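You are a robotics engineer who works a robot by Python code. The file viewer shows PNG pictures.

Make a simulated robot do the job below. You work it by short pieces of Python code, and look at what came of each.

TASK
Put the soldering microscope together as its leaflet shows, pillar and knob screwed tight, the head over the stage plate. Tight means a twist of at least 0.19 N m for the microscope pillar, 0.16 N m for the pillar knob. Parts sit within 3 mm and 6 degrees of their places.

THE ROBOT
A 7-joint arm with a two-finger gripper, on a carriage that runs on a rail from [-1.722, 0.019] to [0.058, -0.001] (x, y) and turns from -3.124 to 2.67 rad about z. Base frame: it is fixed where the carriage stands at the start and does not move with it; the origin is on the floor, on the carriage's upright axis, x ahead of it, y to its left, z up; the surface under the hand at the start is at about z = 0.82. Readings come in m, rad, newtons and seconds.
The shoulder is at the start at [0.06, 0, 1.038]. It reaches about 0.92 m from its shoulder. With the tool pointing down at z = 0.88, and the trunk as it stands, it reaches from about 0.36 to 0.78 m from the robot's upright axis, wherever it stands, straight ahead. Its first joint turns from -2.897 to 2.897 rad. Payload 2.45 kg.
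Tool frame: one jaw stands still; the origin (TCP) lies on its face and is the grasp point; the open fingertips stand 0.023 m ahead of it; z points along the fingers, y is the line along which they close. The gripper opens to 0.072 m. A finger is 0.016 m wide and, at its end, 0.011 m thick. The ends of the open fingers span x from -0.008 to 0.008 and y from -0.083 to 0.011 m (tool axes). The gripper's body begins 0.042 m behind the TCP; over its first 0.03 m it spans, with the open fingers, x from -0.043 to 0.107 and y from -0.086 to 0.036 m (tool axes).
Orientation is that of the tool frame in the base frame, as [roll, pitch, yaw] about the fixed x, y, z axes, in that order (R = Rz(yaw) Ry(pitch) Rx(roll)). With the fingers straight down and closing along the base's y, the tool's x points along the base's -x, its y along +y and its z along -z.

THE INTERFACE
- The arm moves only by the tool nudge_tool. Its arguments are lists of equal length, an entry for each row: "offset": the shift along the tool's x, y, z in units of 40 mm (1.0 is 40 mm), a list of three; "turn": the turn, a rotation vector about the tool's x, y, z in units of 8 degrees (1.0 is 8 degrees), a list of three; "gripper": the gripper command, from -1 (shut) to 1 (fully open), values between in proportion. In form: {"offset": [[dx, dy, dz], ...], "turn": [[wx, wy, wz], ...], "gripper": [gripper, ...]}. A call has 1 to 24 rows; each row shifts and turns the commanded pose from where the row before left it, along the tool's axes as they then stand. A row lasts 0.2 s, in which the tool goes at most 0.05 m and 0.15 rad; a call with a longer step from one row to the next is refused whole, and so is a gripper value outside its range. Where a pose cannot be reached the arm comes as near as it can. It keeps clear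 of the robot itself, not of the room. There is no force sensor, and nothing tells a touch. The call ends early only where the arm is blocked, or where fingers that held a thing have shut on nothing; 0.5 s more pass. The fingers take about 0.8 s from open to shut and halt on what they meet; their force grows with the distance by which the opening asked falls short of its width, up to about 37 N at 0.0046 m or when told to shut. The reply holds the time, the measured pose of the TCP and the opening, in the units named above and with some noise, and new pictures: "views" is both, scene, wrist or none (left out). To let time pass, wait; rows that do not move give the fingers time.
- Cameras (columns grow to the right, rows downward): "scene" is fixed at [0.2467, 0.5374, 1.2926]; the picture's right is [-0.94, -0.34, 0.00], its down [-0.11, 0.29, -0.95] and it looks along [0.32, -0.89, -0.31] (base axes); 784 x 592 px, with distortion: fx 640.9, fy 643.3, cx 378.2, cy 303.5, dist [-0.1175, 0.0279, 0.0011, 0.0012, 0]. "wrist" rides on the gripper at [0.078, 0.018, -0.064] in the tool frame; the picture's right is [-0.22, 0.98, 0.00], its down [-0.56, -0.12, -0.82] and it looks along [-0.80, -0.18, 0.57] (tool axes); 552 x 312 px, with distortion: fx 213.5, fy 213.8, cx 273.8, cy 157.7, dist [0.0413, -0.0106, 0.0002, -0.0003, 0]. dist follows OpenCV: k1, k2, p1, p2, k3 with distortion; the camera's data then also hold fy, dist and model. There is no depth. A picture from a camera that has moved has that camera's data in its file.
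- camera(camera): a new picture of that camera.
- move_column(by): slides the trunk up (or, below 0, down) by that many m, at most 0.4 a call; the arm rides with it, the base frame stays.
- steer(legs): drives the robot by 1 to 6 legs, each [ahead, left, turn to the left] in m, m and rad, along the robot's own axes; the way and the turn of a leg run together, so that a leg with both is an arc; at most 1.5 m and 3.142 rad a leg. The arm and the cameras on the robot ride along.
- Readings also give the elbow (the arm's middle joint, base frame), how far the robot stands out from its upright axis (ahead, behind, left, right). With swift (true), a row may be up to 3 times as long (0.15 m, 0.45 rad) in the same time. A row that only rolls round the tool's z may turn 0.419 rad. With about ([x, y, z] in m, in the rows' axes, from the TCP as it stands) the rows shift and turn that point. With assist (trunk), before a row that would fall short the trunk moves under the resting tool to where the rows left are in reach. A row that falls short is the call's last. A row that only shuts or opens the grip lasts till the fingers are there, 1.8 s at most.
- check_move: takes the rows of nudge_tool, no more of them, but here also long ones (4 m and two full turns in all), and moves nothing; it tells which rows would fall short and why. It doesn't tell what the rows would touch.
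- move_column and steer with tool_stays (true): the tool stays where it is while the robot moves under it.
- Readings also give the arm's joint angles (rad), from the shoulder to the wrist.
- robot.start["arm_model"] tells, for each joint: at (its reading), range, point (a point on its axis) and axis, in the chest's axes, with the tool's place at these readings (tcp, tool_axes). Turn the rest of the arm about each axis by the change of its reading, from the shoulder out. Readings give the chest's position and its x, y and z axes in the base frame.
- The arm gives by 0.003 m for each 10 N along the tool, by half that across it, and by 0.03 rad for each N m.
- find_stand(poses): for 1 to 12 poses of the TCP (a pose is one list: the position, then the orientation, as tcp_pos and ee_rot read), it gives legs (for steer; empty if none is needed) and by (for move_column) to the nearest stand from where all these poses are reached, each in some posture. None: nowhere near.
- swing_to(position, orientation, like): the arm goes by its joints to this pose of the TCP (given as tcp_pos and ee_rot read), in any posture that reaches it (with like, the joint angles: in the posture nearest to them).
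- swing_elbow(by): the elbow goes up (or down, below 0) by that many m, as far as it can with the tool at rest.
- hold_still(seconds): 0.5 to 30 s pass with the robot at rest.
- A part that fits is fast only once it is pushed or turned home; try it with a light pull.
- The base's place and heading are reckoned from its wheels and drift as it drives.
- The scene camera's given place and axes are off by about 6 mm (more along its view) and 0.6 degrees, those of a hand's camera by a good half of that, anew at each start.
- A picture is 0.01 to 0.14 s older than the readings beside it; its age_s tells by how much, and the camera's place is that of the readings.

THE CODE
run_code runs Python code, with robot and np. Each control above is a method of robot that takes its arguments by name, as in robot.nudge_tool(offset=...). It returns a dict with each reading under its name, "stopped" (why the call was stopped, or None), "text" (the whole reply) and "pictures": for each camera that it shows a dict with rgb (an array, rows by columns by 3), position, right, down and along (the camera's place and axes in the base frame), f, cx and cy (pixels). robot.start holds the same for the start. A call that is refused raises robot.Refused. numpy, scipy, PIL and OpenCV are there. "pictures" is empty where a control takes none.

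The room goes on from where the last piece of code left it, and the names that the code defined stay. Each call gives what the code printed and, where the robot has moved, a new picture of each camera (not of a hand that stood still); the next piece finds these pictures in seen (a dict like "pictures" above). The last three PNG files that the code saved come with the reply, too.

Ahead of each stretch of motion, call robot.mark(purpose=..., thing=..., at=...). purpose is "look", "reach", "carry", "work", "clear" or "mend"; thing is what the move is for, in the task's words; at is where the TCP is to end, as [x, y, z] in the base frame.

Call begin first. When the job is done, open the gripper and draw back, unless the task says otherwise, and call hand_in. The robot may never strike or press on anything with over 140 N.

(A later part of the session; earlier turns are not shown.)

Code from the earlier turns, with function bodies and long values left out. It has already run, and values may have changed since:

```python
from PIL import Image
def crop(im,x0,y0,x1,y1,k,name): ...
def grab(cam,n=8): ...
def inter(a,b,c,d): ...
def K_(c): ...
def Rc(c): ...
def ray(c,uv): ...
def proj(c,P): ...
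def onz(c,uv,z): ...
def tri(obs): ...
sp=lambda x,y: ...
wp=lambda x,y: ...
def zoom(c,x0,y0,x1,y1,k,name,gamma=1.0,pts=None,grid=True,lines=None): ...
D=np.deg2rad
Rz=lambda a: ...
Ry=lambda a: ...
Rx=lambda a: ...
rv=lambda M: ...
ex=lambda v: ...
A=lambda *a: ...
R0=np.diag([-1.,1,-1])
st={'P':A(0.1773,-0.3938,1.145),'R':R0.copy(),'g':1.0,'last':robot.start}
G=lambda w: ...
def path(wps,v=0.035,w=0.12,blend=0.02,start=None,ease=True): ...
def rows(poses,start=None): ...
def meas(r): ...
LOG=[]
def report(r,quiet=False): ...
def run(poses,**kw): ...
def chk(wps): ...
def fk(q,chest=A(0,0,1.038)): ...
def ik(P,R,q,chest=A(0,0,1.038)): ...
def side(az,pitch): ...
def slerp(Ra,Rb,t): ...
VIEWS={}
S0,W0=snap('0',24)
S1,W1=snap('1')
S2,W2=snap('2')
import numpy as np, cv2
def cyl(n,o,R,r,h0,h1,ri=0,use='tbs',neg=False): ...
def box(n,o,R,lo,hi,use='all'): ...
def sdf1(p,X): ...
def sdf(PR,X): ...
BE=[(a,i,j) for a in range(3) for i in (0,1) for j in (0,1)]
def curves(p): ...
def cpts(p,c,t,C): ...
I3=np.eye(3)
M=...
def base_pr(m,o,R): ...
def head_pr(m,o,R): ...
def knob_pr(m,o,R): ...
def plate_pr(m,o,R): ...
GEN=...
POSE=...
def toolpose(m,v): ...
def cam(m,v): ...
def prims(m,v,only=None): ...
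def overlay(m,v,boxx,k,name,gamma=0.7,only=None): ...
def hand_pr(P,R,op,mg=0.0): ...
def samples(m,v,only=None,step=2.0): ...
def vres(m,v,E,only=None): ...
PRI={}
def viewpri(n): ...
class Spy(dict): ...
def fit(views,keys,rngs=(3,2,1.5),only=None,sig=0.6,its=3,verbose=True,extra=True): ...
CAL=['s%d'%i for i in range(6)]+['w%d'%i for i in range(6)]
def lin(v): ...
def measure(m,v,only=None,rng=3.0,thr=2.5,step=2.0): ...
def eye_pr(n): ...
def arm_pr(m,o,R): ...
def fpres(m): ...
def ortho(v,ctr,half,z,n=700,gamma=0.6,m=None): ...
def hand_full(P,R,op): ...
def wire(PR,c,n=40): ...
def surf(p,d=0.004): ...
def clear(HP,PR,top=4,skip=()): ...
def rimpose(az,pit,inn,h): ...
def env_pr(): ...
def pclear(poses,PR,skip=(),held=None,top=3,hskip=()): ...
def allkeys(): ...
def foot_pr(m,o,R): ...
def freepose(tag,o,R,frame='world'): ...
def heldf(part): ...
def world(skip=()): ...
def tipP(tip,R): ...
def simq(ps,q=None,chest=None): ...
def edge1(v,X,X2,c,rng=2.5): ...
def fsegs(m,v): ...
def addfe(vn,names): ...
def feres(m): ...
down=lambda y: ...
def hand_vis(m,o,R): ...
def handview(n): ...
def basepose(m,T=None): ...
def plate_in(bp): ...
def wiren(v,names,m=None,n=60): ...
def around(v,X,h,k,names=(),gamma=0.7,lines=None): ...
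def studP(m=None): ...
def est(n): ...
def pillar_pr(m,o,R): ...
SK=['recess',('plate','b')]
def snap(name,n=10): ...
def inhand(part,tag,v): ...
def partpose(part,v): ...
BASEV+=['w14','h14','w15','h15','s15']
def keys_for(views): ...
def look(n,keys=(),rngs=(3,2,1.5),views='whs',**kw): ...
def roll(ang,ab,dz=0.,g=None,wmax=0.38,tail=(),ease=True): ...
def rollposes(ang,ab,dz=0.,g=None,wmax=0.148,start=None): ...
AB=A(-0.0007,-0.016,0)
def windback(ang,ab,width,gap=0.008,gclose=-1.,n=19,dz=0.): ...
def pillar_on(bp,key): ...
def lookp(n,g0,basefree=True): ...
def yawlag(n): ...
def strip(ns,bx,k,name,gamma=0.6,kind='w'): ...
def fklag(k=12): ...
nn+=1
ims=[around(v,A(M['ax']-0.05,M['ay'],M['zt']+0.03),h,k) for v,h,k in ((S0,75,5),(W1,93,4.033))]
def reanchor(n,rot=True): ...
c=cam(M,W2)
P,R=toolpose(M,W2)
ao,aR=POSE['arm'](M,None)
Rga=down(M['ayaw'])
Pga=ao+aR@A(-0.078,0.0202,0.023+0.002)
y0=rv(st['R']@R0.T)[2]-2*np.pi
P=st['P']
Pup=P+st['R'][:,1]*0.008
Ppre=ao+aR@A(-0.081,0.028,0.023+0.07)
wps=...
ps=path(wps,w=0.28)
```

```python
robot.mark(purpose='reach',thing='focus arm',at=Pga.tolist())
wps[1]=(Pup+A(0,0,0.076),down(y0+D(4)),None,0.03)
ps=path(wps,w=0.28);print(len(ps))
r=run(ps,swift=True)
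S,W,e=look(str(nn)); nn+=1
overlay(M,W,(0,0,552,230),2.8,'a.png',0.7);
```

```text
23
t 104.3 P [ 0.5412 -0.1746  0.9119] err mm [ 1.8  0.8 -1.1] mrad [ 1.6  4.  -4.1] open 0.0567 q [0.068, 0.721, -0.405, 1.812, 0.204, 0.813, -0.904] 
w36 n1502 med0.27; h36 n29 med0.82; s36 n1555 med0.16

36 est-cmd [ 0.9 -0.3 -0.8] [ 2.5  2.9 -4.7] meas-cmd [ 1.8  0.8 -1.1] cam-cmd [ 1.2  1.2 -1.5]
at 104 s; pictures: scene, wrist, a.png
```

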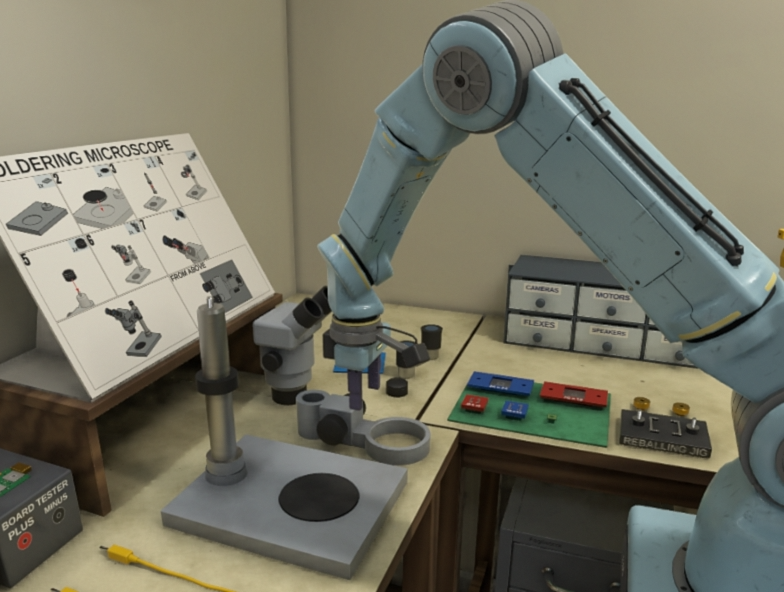

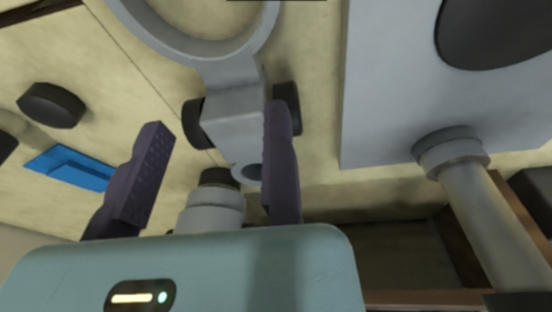

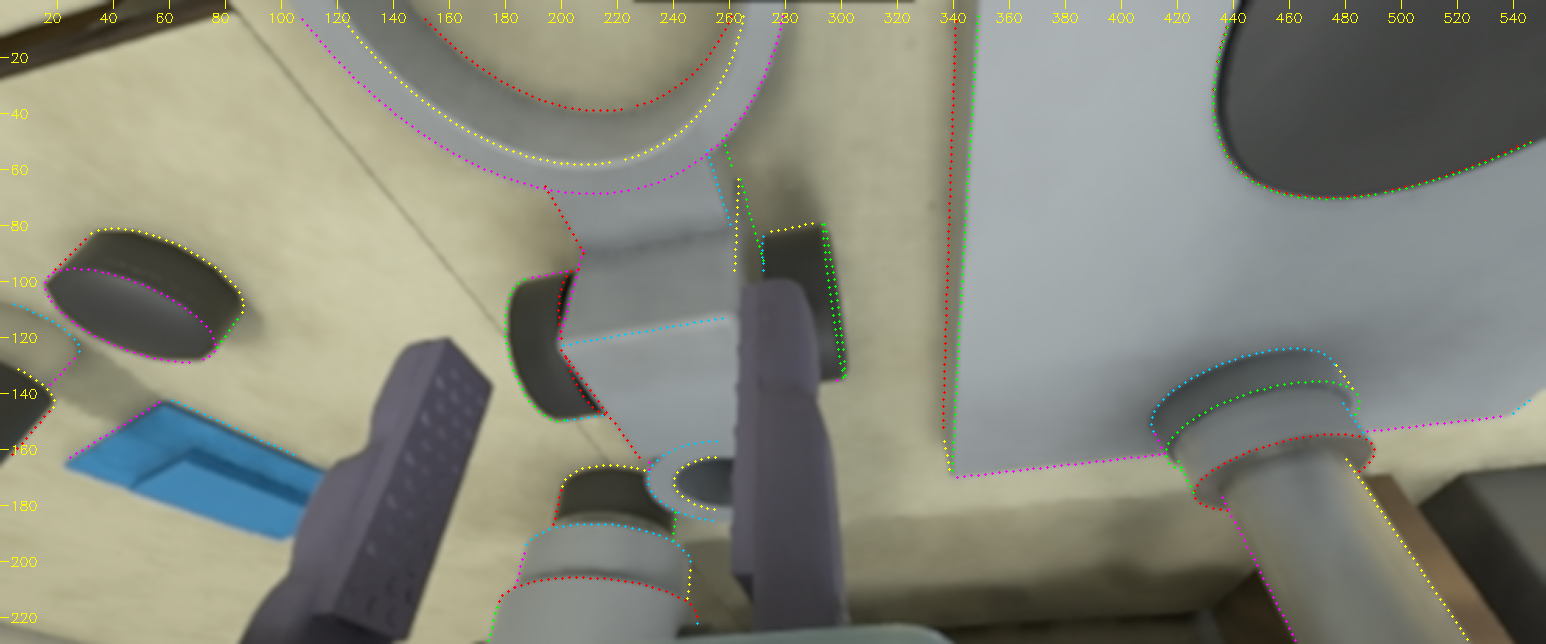

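```python
BASEV+=['w26','w28','w29','w30','s30','h30','w36','s36','h36']
fit(BASEV,keys_for(BASEV),rngs=(1.5,1.2),verbose=[k for k in M if k[0] in 'ahtk']+CAL+['pox','poy','sx','pgap']); e=est('36')
W=VIEWS['w36']
zoom(W,170,30,310,190,8,'a.png',0.8)
ims=[around(VIEWS[n],A(M['hx']-0.015,M['hy'],M['zt']+0.11),65,4.5,['hbox','hneck1','hneck-1','hd2']) for n in ('s30','w29','w1')]
Image.fromarray(np.hstack(ims)).save('b.png')
```

```text
s0 n1769 med0.14; w0 n903 med0.12; w1 n1495 med0.16; w2 n917 med0.28; w3 n327 med0.16; w4 n218 med0.15; w7 n487 med0.12; w8 n719 med0.18; w9 n890 med0.14; s9 n1391 med0.14; w10 n822 med0.28; w11 n537 med0.10; w12 n543 med0.11; s12 n1170 med0.14; h0 n45 med0.22; h1 n39 med0.32; h9 n52 med0.25; h10 n58 med0.31; h11 n58 med0.24; h12 n56 med0.32; w13 n837 med0.13; h13 n53 med0.40; w14 n1091 med0.15; h14 n52 med0.16; w15 n579 med0.12; h15 n62 med0.68; s15 n1739 med0.15; w26 n909 med0.15; w28 n1036 med0.18; w29 n1122 med0.19; w30 n1205 med0.17; s30 n1736 med0.13; h30 n54 med0.28; w36 n1489 med0.25; s36 n1538 med0.15; h36 n29 med0.76; x n60 med0.33
sx=89.5(0.1) ax=620.3(0.2) ay=-204.2(0.1) ayaw=-11.8(0.8) asr=24.8(0.1) asi=16.5(0.1) ah=55.5(0.1) ab0=-68.8(0.1) abw=21.3(0.1) abh=54.6(0.1) anw=19.7(0.1) anh=23.3(0.1) arx=-130.0(0.1) aro=45.8(0.0) ari=38.5(0.1) arh=23.6(0.1) akx=-44.8(0.1) akz=29.9(0.1) akr=20.8(0.1) akw=42.2(0.1) hx=705.8(0.2) hy=-288.3(0.2) hyaw=-13.6(1.6) h0r=28.5(0.1) h0=35.6(0.1) h1r=38.0(0.1) h1=61.7(0.1) h2r=43.0(0.1) tx=-65.9(0.1) ty=32.0(0.1) tz=173.5(0.1) ta=785.9(3.9) tr=18.8(0.1) tl=25.9(0.1) hkz=91.9(0.3) hkr=20.6(0.1) hkw=53.1(0.3) hkx=-1.3(0.3) kx=546.2(0.2) ky=-366.7(0.2) kr=18.6(0.0) kh=17.7(0.1) s0=-0.9(0.5) s1=11.5(0.5) s2=7.2(0.4) s3=9.8(0.3) s4=2.7(0.3) s5=-0.1(0.6) w0=-1.3(0.1) w1=4.7(0.1) w2=2.2(0.2) w3=0.0(0.4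) w4=-7.9(0.4) w5=-1.8(0.6) ak0=27.0(0.1) pgap=-0.7(0.1) pox=0.6(0.1) poy=-0.3(0.1)
36 est-cmd [ 1.   0.1 -1. ] [ 2.1  2.4 -5.5] meas-cmd [ 1.8  0.8 -1.1] cam-cmd [ 1.2  1.2 -1.5]
at 104 s; pictures: a.png, b.png
```

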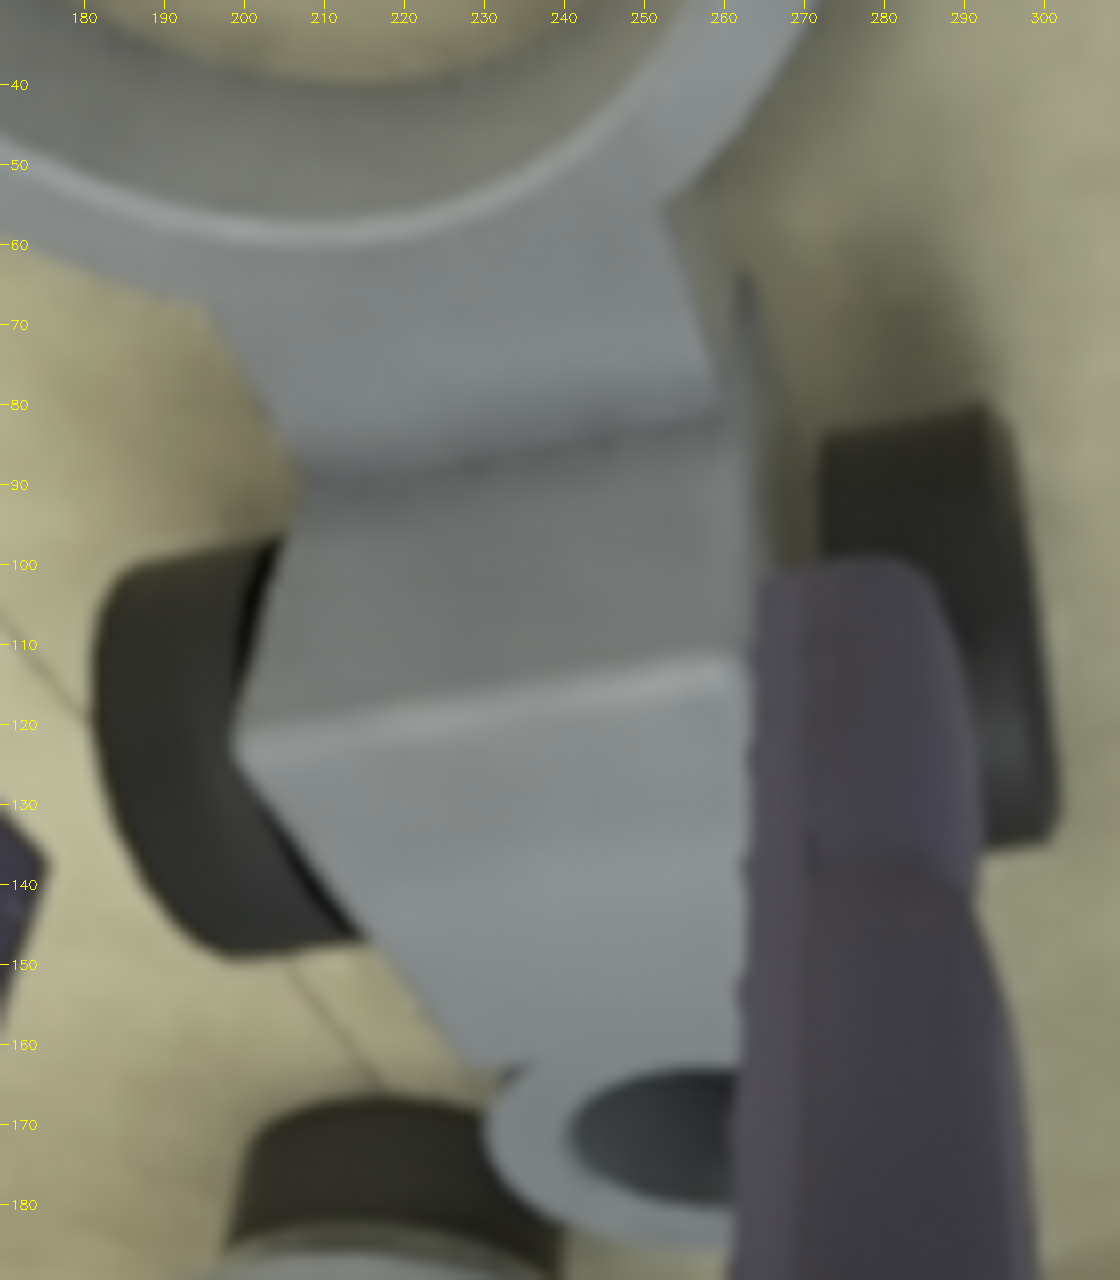

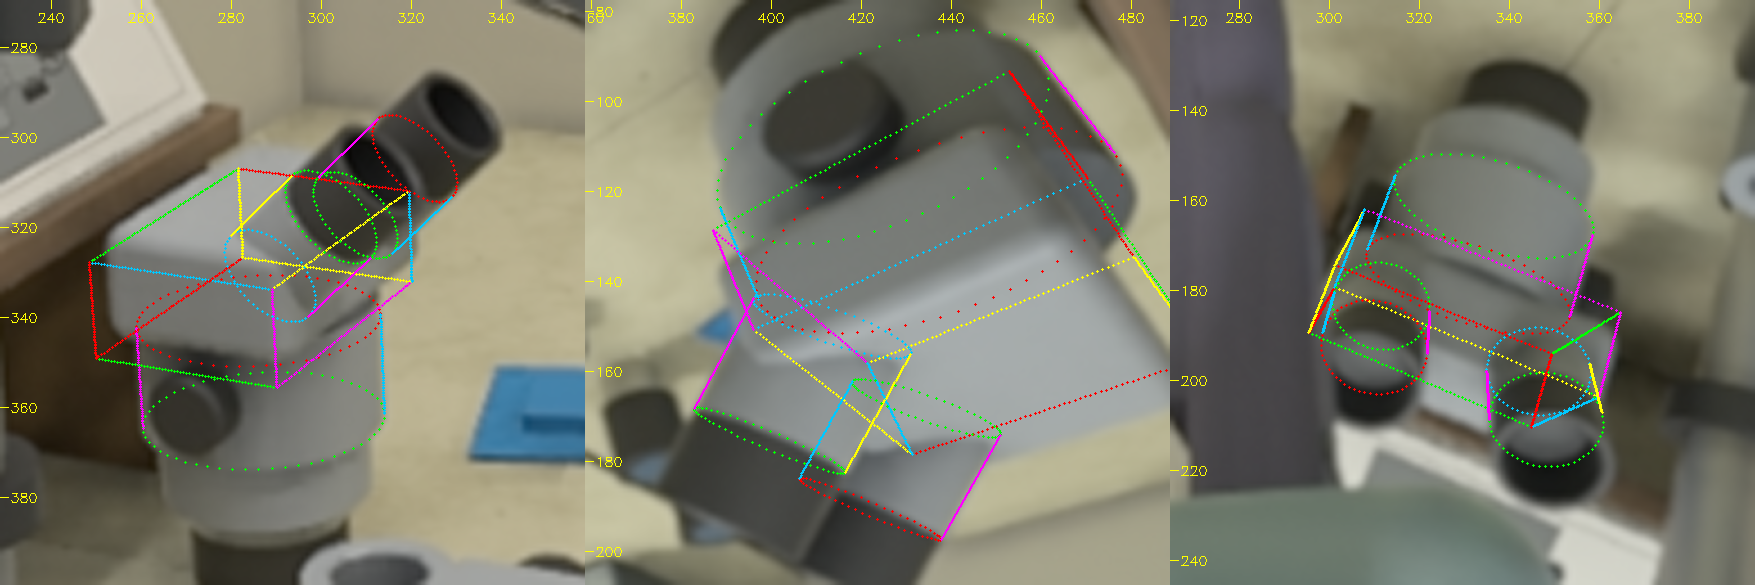

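```python
def reanchor(n,full=True):
    P,R=toolpose(M,VIEWS['w'+str(n)]); st['P']=P.copy()
    st['R']=R.copy() if full else Rz(rv(R@st['R'].T)[2])@st['R']
reanchor(36)
ao,aR=POSE['arm'](M,None); Rga=down(M['ayaw'])
Pga=ao+aR@A(-0.0793,0.0203,0.023+0.0025)
ps=path([(Pga+aR@A(-0.0005,0.006,0.003),Rga,G(0.053),0.022),(Pga,None,G(0.048),0.004)])+[(Pga,Rga,-1.)]
r=run(ps)
S,W,e=look(str(nn)); nn+=1
overlay(M,W,(0,0,552,230),2.8,'a.png',0.7);
```

```text
t 106.8 P [ 0.5406 -0.1826  0.8469] err mm [-0.7  0.3  1.4] mrad [-0.6 -3.   3.2] open 0.0396 q [0.131, 0.84, -0.33, 1.812, 0.298, 0.654, -0.92] 
w37 n1169 med0.39; h37 n28 med0.54; s37 n1455 med0.14

37 est-cmd [0.4 0.2 0.7] [-1.3 -2.2  3.4] meas-cmd [-0.7  0.3  1.4] cam-cmd [1.8 1.7 0.4]
at 107 s; pictures: scene, wrist, a.png
```

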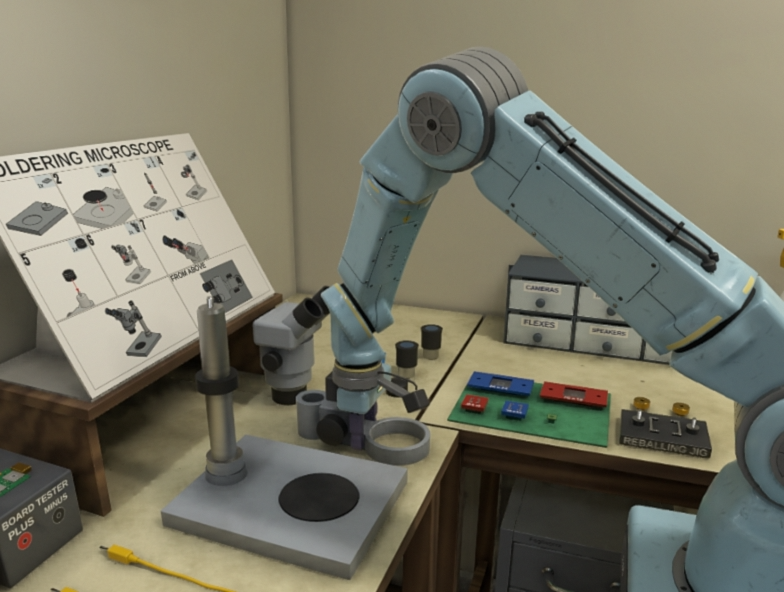

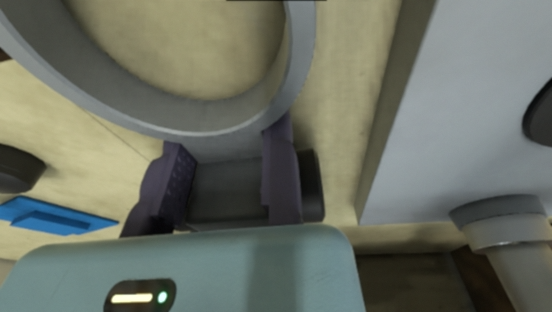

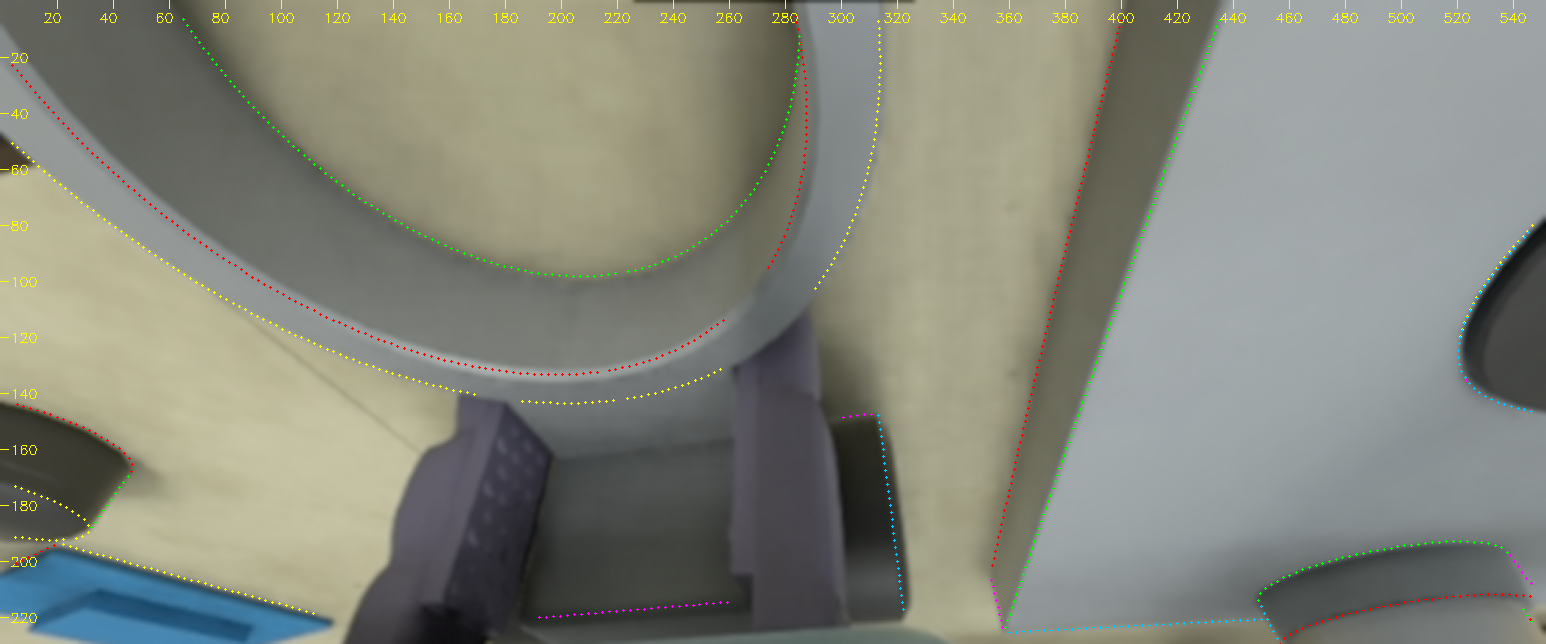

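```python
W37=VIEWS['w37']
ARM0=POSE['arm']
ka=inhand('arm','ar38',W37)
pax=POSE['pillar'](M,None)[0]
oh,Rh=POSE['arm'](M,(np.zeros(3),I3))
robot.mark(purpose='carry',thing='focus arm',at=(pax+A(0,0,M['pc1'])-Rga@oh).tolist())
r=run(path([(st['P']+A(0,0,0.025),None,None,0.012)]))
S,W,e=look(str(nn),ka); nn+=1
o,Rp=partpose('arm',W); print(o,rv(Rp)*1e3)
overlay(M,W,(0,0,552,230),2.8,'a.png',0.7);overlay(M,S,(280,360,450,480),7,'b.png',0.7);
```

```text
in hand [-0.0787 -0.0208  0.0264]
t 108.1 P [ 0.5426 -0.1819  0.8715] err mm [1.3 1.  1. ] mrad [ 0.6 -1.   3.2] open 0.0396 q [0.117, 0.792, -0.351, 1.812, 0.257, 0.712, -0.915] 
w38 n1287 med0.36; h38 n28 med0.55; s38 n1451 med0.14
ar38_0=-0.3(0.1) ar38_1=2.9(0.2) ar38_2=-1.4(0.2) ar38_3=0.8(1.8) ar38_4=-7.7(1.4) ar38_5=-20.0(1.5)
38 est-cmd [0.4 0.8 0.7] [ 1.5 -1.6  3.7] meas-cmd [1.3 1.  1. ] cam-cmd [-0.8  2.   2.4]
[ 0.6206 -0.2005  0.8463] [ 1.9212 -7.0566  8.4523]
at 108 s; pictures: scene, wrist, a.png, b.png
```

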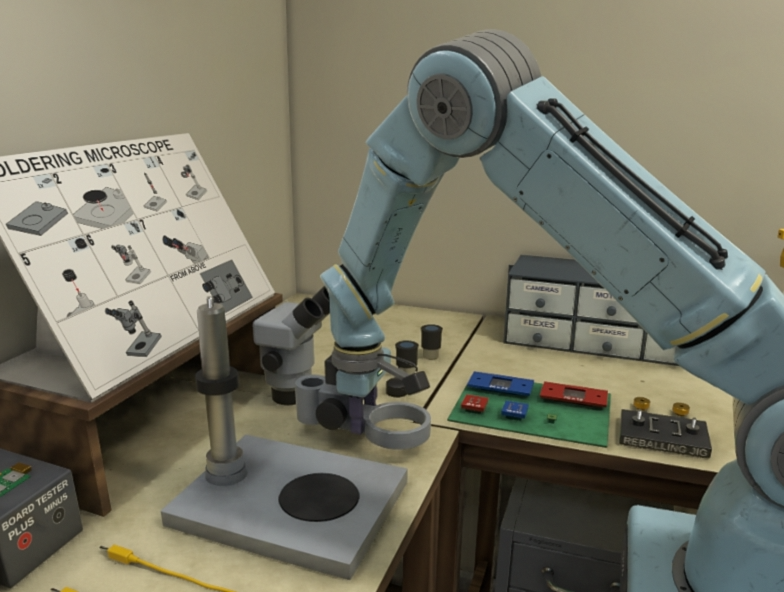

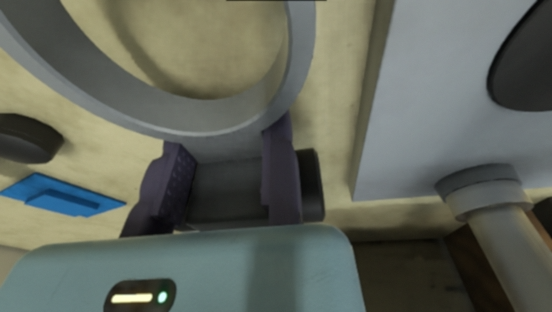

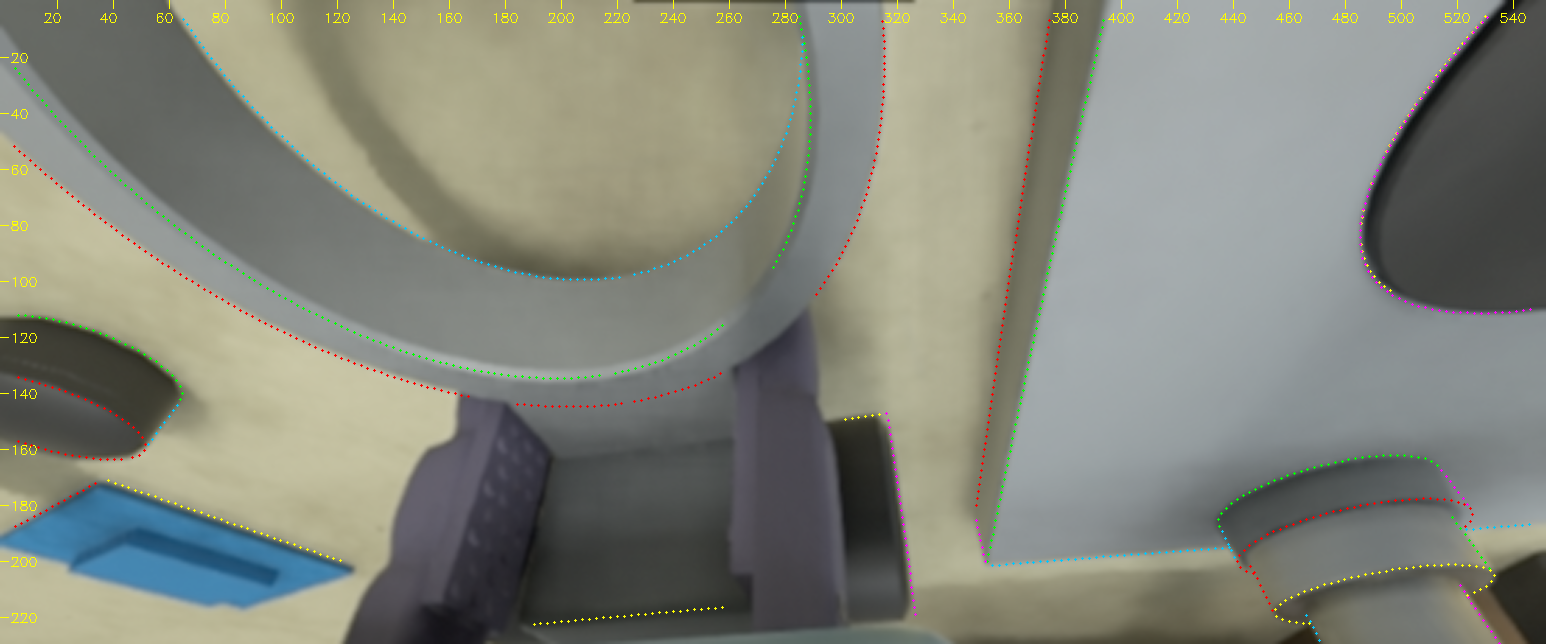

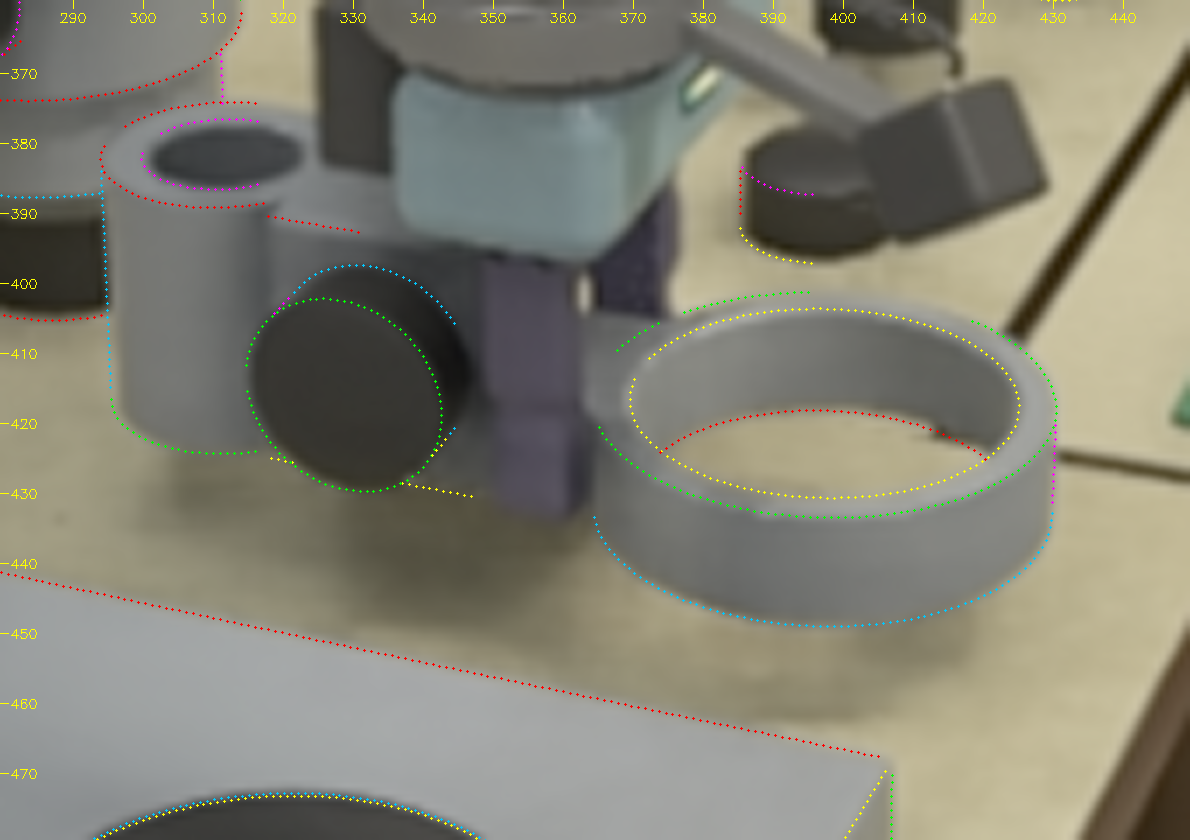

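```python
def arm_pr(m,o,R):
    Rk=R@Rx(-np.pi/2); ok=o+R@A(m['akx'],0,m['akz']); orr=o+R@A(m['arx'],0,0)
    return [cyl('asleeve',o,R,m['asr'],0,m['ah'],m['asi'],use='tbsi'),box('ablock',o,R,(m['ab0'],-m['abw'],0),(-0.017,m['abw'],m['abh']),use=[e for e in BE if not(e[0]>0 and e[1]==1)]),
      box('aneck',o,R,(m['arx']+m['ari']+0.002,-m['anw'],0),(m['ab0'],m['anw'],m['anh']),use=BE[:4]),cyl('aring',orr,R,m['aro'],0,m['arh']-0.0012,m['ari'],use='bsj'),cyl('aringt',orr,R,m['aro2'],m['arh']-0.0012,m['arh'],m['ari2'],use='ti'),
      cyl('aknob1',ok,Rk,m['akr'],m['ak0'],m['akw']),cyl('aknob2',ok,Rk,m['akr'],-m['akw'],-m['ak0'])]
GEN['arm']=arm_pr; M.update(ari2=0.0393,aro2=0.0458)
for n in ('w37','s37'): VIEWS[n]['pose']['arm']=POSE['arm']
for n in ('w37','w38'): VIEWS[n]['skip']+=['ablock','aneck']
BASEV+=['w37','s37','w38','s38']
fit(BASEV,keys_for(BASEV),rngs=(1.5,1.2),verbose=[k for k in M if k[0] in 'a']+CAL+['pox','poy','sx','pgap']); e=est('37');e=est('38')
for n in ('w37','w38'):
    o,Rp=partpose('arm',VIEWS[n]); print(o,rv(Rp)*1e3)
oh,Rh=POSE['arm'](M,(np.zeros(3),I3)); print(oh,rv(R0@Rh)*1e3)
def shift(a,b,bx):
    g=lambda v:cv2.cvtColor(v['f32'],cv2.COLOR_RGB2GRAY)[bx[1]:bx[3],bx[0]:bx[2]].copy()
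    Wm=np.eye(2,3,dtype=np.float32); _,Wm=cv2.findTransformECC(g(VIEWS[a]),g(VIEWS[b]),Wm,cv2.MOTION_TRANSLATION,(3,100,1e-6),None,1); return Wm[:,2]
print(shift('s36','s37',(294,388,322,412)),shift('s36','s37',(385,425,435,466)),shift('w37','w38',(296,140,335,222)),shift('w37','w38',(120,110,260,140)))
```

```text
s0 n1775 med0.13; w0 n910 med0.13; w1 n1492 med0.16; w2 n917 med0.29; w3 n329 med0.16; w4 n219 med0.17; w7 n483 med0.12; w8 n718 med0.19; w9 n888 med0.13; s9 n1391 med0.14; w10 n821 med0.28; w11 n536 med0.10; w12 n540 med0.11; s12 n1171 med0.14; h0 n45 med0.23; h1 n39 med0.30; h9 n52 med0.20; h10 n57 med0.35; h11 n57 med0.28; h12 n56 med0.30; w13 n838 med0.12; h13 n53 med0.44; w14 n1092 med0.14; h14 n51 med0.20; w15 n580 med0.12; h15 n62 med0.60; s15 n1741 med0.15; w26 n909 med0.14; w28 n1036 med0.18; w29 n1122 med0.19; w30 n1208 med0.18; s30 n1742 med0.13; h30 n54 med0.26; w36 n1470 med0.22; s36 n1542 med0.14; h36 n29 med0.64; w37 n1135 med0.28; s37 n1430 med0.13; w38 n1255 med0.21; s38 n1424 med0.13; x n60 med0.34
sx=89.5(0.1) ax=620.3(0.2) ay=-204.0(0.1) ayaw=-10.3(0.8) asr=24.8(0.1) asi=16.5(0.1) ah=55.5(0.1) ab0=-68.8(0.1) abw=21.3(0.1) abh=54.6(0.1) anw=19.7(0.1) anh=23.3(0.1) arx=-129.6(0.1) aro=46.0(0.1) ari=38.7(0.1) arh=23.6(0.1) akx=-44.8(0.1) akz=30.0(0.1) akr=20.7(0.1) akw=42.4(0.1) s0=-0.6(0.5) s1=11.5(0.5) s2=7.3(0.4) s3=9.8(0.2) s4=2.9(0.2) s5=-0.3(0.6) w0=-1.4(0.1) w1=4.6(0.1) w2=2.1(0.2) w3=-0.1(0.4) w4=-7.8(0.4) w5=-1.8(0.6) ak0=27.0(0.1) pgap=-0.7(0.1) pox=0.5(0.1) poy=-0.2(0.1) ar38_0=0.2(0.1) ar38_1=2.3(0.2) ar38_2=-1.2(0.3) ar38_3=0.4(1.5) ar38_4=-4.3(1.2) ar38_5=-13.6(1.6) ari2=39.1(0.0) aro2=45.7(0.0)
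37 est-cmd [0.5 0.6 0.6] [-1.9 -3.7  2.6] meas-cmd [-0.7  0.3  1.4] cam-cmd [1.8 1.7 0.4]
38 est-cmd [0.5 1.  0.8] [ 1.3 -1.6  4. ] meas-cmd [1.3 1.  1. ] cam-cmd [-0.8  2.   2.4]
[ 0.6202 -0.2016  0.8213] [-1.0923 -5.859   0.8998]
[ 0.6201 -0.201   0.8462] [ 2.0724 -3.7147  2.29  ]
[-0.0785 -0.0185  0.0252] [ 0.795  -2.1258 10.171 ]
[-0.0536  0.0721] [0.0202 0.0357] [0.7102 5.9315] [-0.2385 -0.192 ]
at 108 s; pictures: none, as the robot has not moved
```

```python
def tied(tag,pose0,vname,sp=0.0003,sr=0.003):
    ks=['%s_%d'%(tag,i) for i in range(6)]
    sp=np.broadcast_to(sp,3); sr=np.broadcast_to(sr,3)
    for i,k in enumerate(ks): M[k]=0.; PRI[k]=(0,sp[i] if i<3 else sr[i-3])
    def f(m,T):
        T0=toolpose(m,VIEWS[vname]); o,R=pose0(m,T0); o=T0[1].T@(o-T0[0]); R=T0[1].T@R
        d=A(*[m[k] for k in ks]); E=ex(d[3:]); return T[0]+T[1]@(E@o+d[:3]),T[1]@E@R
    return f,ks
POSE['arm'],ka=tied('at38',ARM0,'w37',0.0001,(0.001,0.01,0.001))
for n in ('w37','s37'): VIEWS[n]['pose']['arm']=ARM0
for n in ('w38','s38'): VIEWS[n]['pose']['arm']=POSE['arm']
for n in ('w37','w38'): VIEWS[n]['skip']+=['aknob1','aknob2']
fit(BASEV,keys_for(BASEV),rngs=(1.5,1.2),verbose=ka+['ax','ay','ayaw','arx']); e=est('37');e=est('38')
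oh,Rh=POSE['arm'](M,(np.zeros(3),I3)); print(oh,rv(R0@Rh)*1e3)
reanchor(38)
pax,pR=POSE['pillar'](M,None)
Rt=pR@Rh.T
Pab=pax+A(0,0,M['ph']+0.004)-Rt@oh
P=st['P']
wps=[(P+A(-0.005,0.01,0.09),None,None),(A(0.548,-0.125,Pab[2]+0.012),Rt,None),(Pab+A(-0.004,-0.02,0.024),Rt,None,0.03),(Pab+A(0,0,0.018),Rt,None,0.012),(Pab,Rt,None,0.007)]
ps=path(wps);pclear(ps,world(['arm']),held=heldf('arm'))
```

```text
s0 n1772 med0.13; w0 n908 med0.13; w1 n1489 med0.16; w2 n918 med0.27; w3 n331 med0.17; w4 n219 med0.17; w7 n483 med0.12; w8 n719 med0.19; w9 n885 med0.13; s9 n1390 med0.14; w10 n822 med0.27; w11 n533 med0.09; w12 n538 med0.11; s12 n1172 med0.14; h0 n45 med0.26; h1 n39 med0.30; h9 n52 med0.18; h10 n56 med0.34; h11 n56 med0.26; h12 n56 med0.33; w13 n839 med0.12; h13 n53 med0.46; w14 n1092 med0.14; h14 n51 med0.18; w15 n579 med0.12; h15 n60 med0.58; s15 n1740 med0.15; w26 n912 med0.13; w28 n1033 med0.18; w29 n1124 med0.19; w30 n1213 med0.17; s30 n1735 med0.13; h30 n54 med0.27; w36 n1470 med0.21; s36 n1538 med0.14; h36 n29 med0.62; w37 n1070 med0.34; s37 n1430 med0.12; w38 n1169 med0.20; s38 n1420 med0.13; x n60 med0.34
ax=620.4(0.1) ay=-204.1(0.1) ayaw=-11.0(0.8) arx=-129.7(0.1) at38_0=-0.0(0.1) at38_1=-0.1(0.1) at38_2=-0.0(0.1) at38_3=-0.2(0.8) at38_4=-1.0(1.4) at38_5=-0.8(0.9)
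37 est-cmd [0.2 0.4 0.8] [-1.7 -2.7  3. ] meas-cmd [-0.7  0.3  1.4] cam-cmd [1.8 1.7 0.4]
38 est-cmd [0.4 1.  0.8] [ 1.2 -1.6  3.9] meas-cmd [1.3 1.  1. ] cam-cmd [-0.8  2.   2.4]
[-0.0791 -0.0209  0.0264] [ 1.9464  1.7161 -1.4096]
[ 0.541 -0.181  0.882] asleeve-head 28.6, aring-base 29.8, aknob1-base 33.2
[ 0.539 -0.177  0.911] asleeve-head 30.2, aring-base 43.6, body-head 45.6
[ 0.538 -0.174  0.945] asleeve-head 25.5, ablock-head 39.5, aknob2-head 44.0
[ 0.538 -0.167  0.977] asleeve-head 23.9, aknob2-head 28.6, ablock-head 33.9
[ 0.54  -0.157  1.008] asleeve-head 33.1, ablock-head 39.3, aknob2-head 39.5
[ 0.543 -0.146  1.04 ] asleeve-head 43.3, ablock-head 47.0, aknob2-head 60.2
[ 0.545 -0.136  1.071] asleeve-head 56.9, ablock-head 60.8, aknob2-head 80.8
[ 0.549 -0.124  1.099] aknob1-pillar 75.1, asleeve-head 76.3, asleeve-pillar 77.0
[ 0.556 -0.101  1.109] asleeve-pillar 53.4, aknob1-pillar 53.7, ablock-pillar 65.6
[ 0.565 -0.074  1.113] asleeve-pillar 26.6, ablock-pillar 38.6, aknob1-pillar 38.7
[ 0.574 -0.048  1.116] asleeve-pillar 13.8, ablock-pillar 25.8, aknob1-pillar 32.9
[ 0.58  -0.028  1.117] asleeve-pillar 14.4, ablock-pillar 16.4, aknob1-pillar 31.4
[ 0.582 -0.017  1.114] ablock-pillar 14.1, asleeve-pillar 15.1, aknob1-pillar 31.9
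[ 0.583 -0.011  1.109] ablock-pillar 13.1, asleeve-pillar 18.6, aknob1-pillar 30.9
[ 0.584 -0.011  1.102] ablock-pillar 12.0, asleeve-pillar 12.0, aknob1-pillar 26.9
[ 0.584 -0.011  1.096] ablock-pillar 6.1, asleeve-pillar 10.3, aknob2-pillar 24.7
[ 0.584 -0.011  1.094] ablock-pillar 4.0, asleeve-pillar 8.8, aknob2-pillar 24.7
at 108 s; pictures: none, as the robot has not moved
```

```python
r=run(ps)
POSE['arm'],ka=tied('at39',ARM0,'w37',0.0002,(0.001,0.01,0.001))
SK+=['ablock','aneck','aknob1','aknob2']
S,W,e=look(str(nn),ka); nn+=1
def rel(part,W,ref):
    o,Rp=partpose(part,W); o0,R0_=ref; print(part,'off mm',np.round(R0_.T@(o-o0)*1e3,2),'rot mrad',np.round(rv(R0_.T@Rp)*1e3,1)); return o,Rp
rel('arm',W,(pax+A(0,0,M['ph']),pR))
overlay(M,W,(0,0,552,230),2.8,'a.png',0.7);overlay(M,S,(170,200,380,345),6,'b.png',0.7);
```

```text
t 111.7 P [ 0.5839 -0.0104  1.093 ] err mm [ 0.3  0.7 -1.3] mrad [-3.7 -1.3  1.9] open 0.0396 q [-0.311, 0.501, -0.487, 1.566, -0.131, 1.34, -0.599] 
w39 n887 med0.33; h39 n40 med0.36; s39 n1511 med0.15
at39_0=-0.3(0.1) at39_1=-0.1(0.1) at39_2=0.1(0.1) at39_3=-0.8(0.8) at39_4=2.6(1.0) at39_5=-0.4(0.9)
39 est-cmd [-0.5  0.4 -1.1] [-2.6 -2.1  0.4] meas-cmd [ 0.3  0.7 -1.3] cam-cmd [-0.9  0.2 -0.8]
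arm off mm [-0.28  0.34  2.72] rot mrad [-2.   1.4 -0. ]
at 112 s; pictures: scene, wrist, a.png, b.png
```

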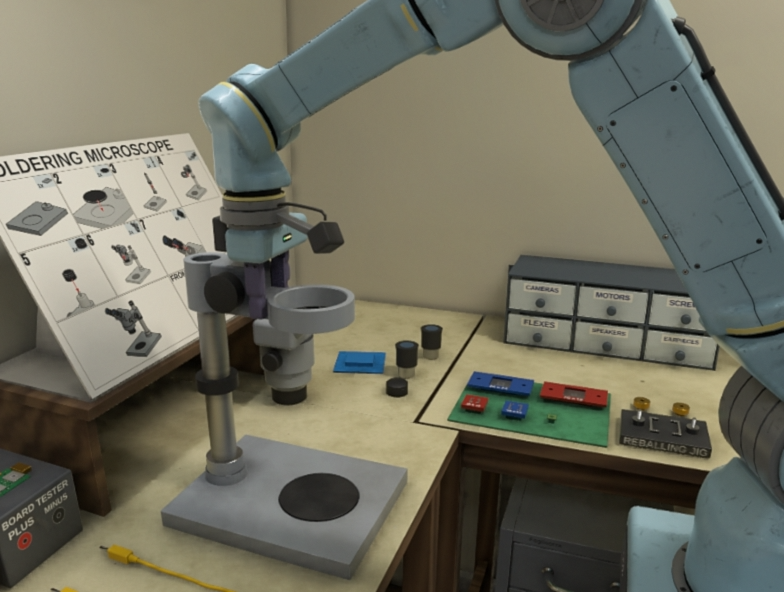

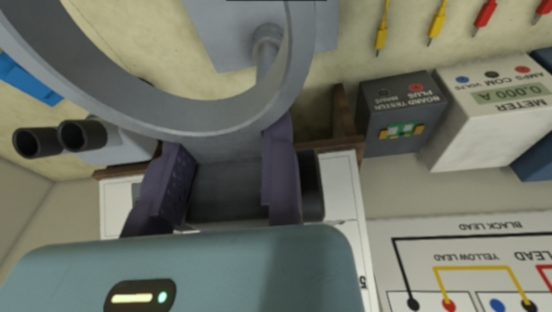

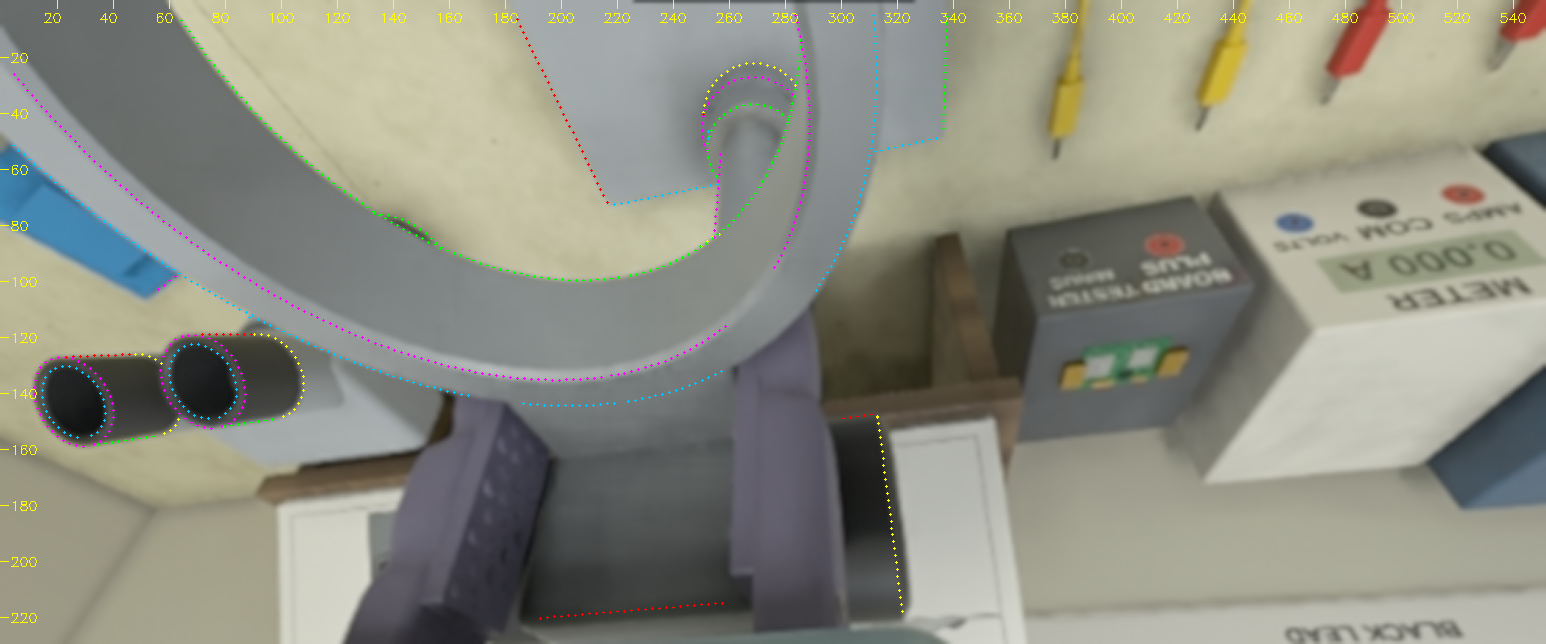

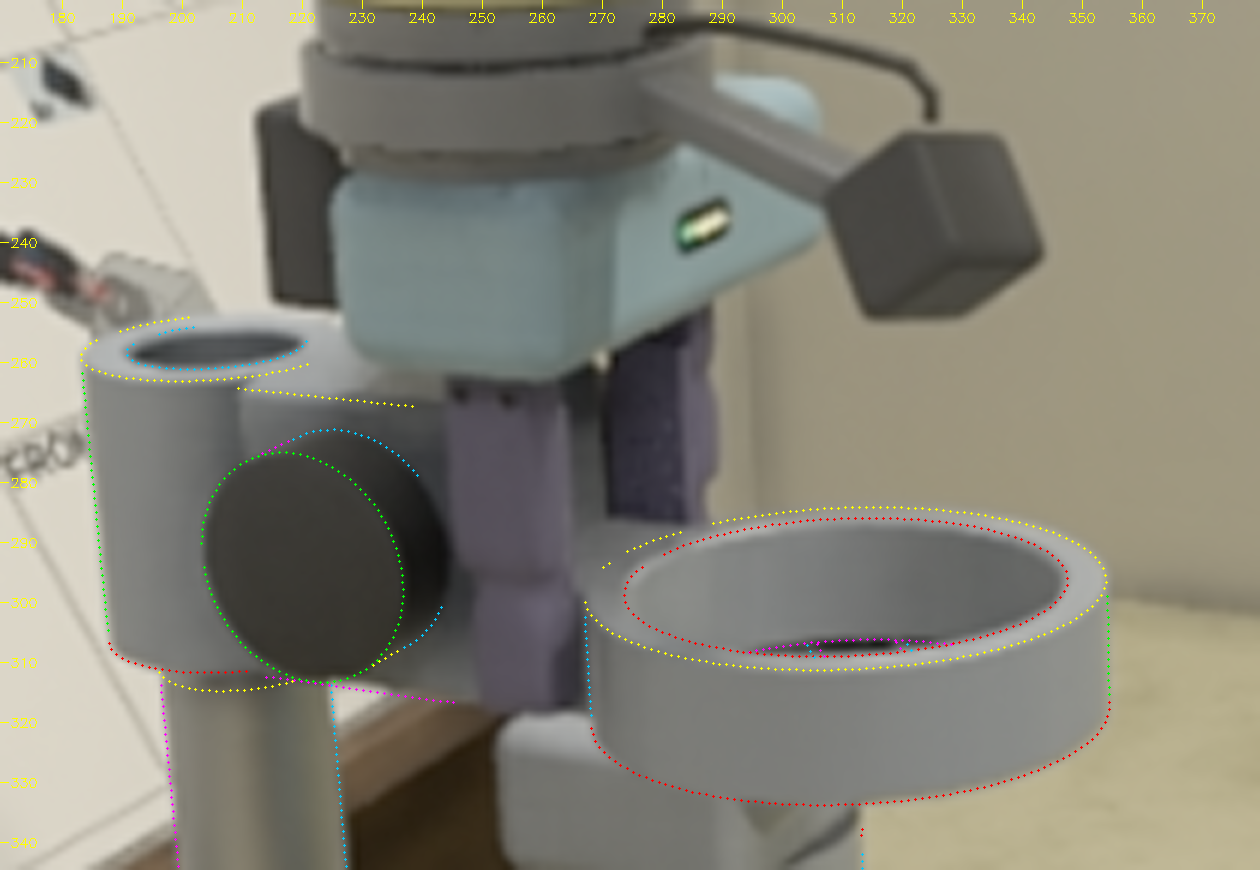

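```python
P0=st['P']+A(0.0003,-0.0003,0)
r=run(path([(P0+A(0,0,-0.002),None,None,0.003),(P0+A(0,0,-0.014),None,None,0.004)]))
S,W,e=look(str(nn),ka); nn+=1
o,Rp=rel('arm',W,(pax+A(0,0,M['pc1']),pR))
if e[2]<0.0005 and abs(rv(pR.T@Rp)[1])<0.012:
    dz=o[2]-pax[2]-M['pc1']
    r=run(path([(st['P']+A(0,0,-dz+0.006),None,None,0.012),(st['P']+A(0,0,-dz-0.0005),None,None,0.004)]))
    S,W,e=look(str(nn),ka); nn+=1
    o,Rp=rel('arm',W,(pax+A(0,0,M['pc1']),pR))
overlay(M,S,(170,250,380,410),6,'b.png',0.7);
```

```text
t 113.2 P [ 0.5842 -0.0122  1.08  ] err mm [ 0.3 -0.8 -0.3] mrad [-3.7 -1.2 -0.1] open 0.0396 q [-0.309, 0.513, -0.483, 1.588, -0.11, 1.299, -0.588] 
w40 n903 med0.34; h40 n41 med0.54; s40 n1525 med0.15
at39_0=-0.3(0.1) at39_1=-0.1(0.1) at39_2=0.1(0.1) at39_3=-0.6(0.8) at39_4=2.1(1.1) at39_5=-0.4(0.9)
40 est-cmd [-0.4  0.5 -0. ] [-2.4 -2.5 -1.3] meas-cmd [ 0.3 -0.8 -0.3] cam-cmd [-0.1  1.1 -0.4]
arm off mm [ 0.11  0.01 73.91] rot mrad [-2.   0.6 -1.7]
t 115.2 P [ 0.5836 -0.0127  1.007 ] err mm [-0.3 -1.3  1.1] mrad [-2.7 -5.3  3.9] open 0.0396 q [-0.284, 0.593, -0.443, 1.695, 0.014, 1.07, -0.557] 
w41 n927 med0.34; h41 n38 med0.41; s41 n1318 med0.16
at39_0=-0.3(0.1) at39_1=-0.1(0.1) at39_2=0.1(0.1) at39_3=-0.8(0.8) at39_4=2.1(1.2) at39_5=-0.6(0.9)
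41 est-cmd [-0.3  0.2  0.6] [-2.  -6.9  0.8] meas-cmd [-0.3 -1.3  1.1] cam-cmd [ 0.2 -0.4  0.7]
arm off mm [ 0.29 -0.08  0.39] rot mrad [-1.3 -3.8  0.6]
at 115 s; pictures: scene, wrist, b.png
```

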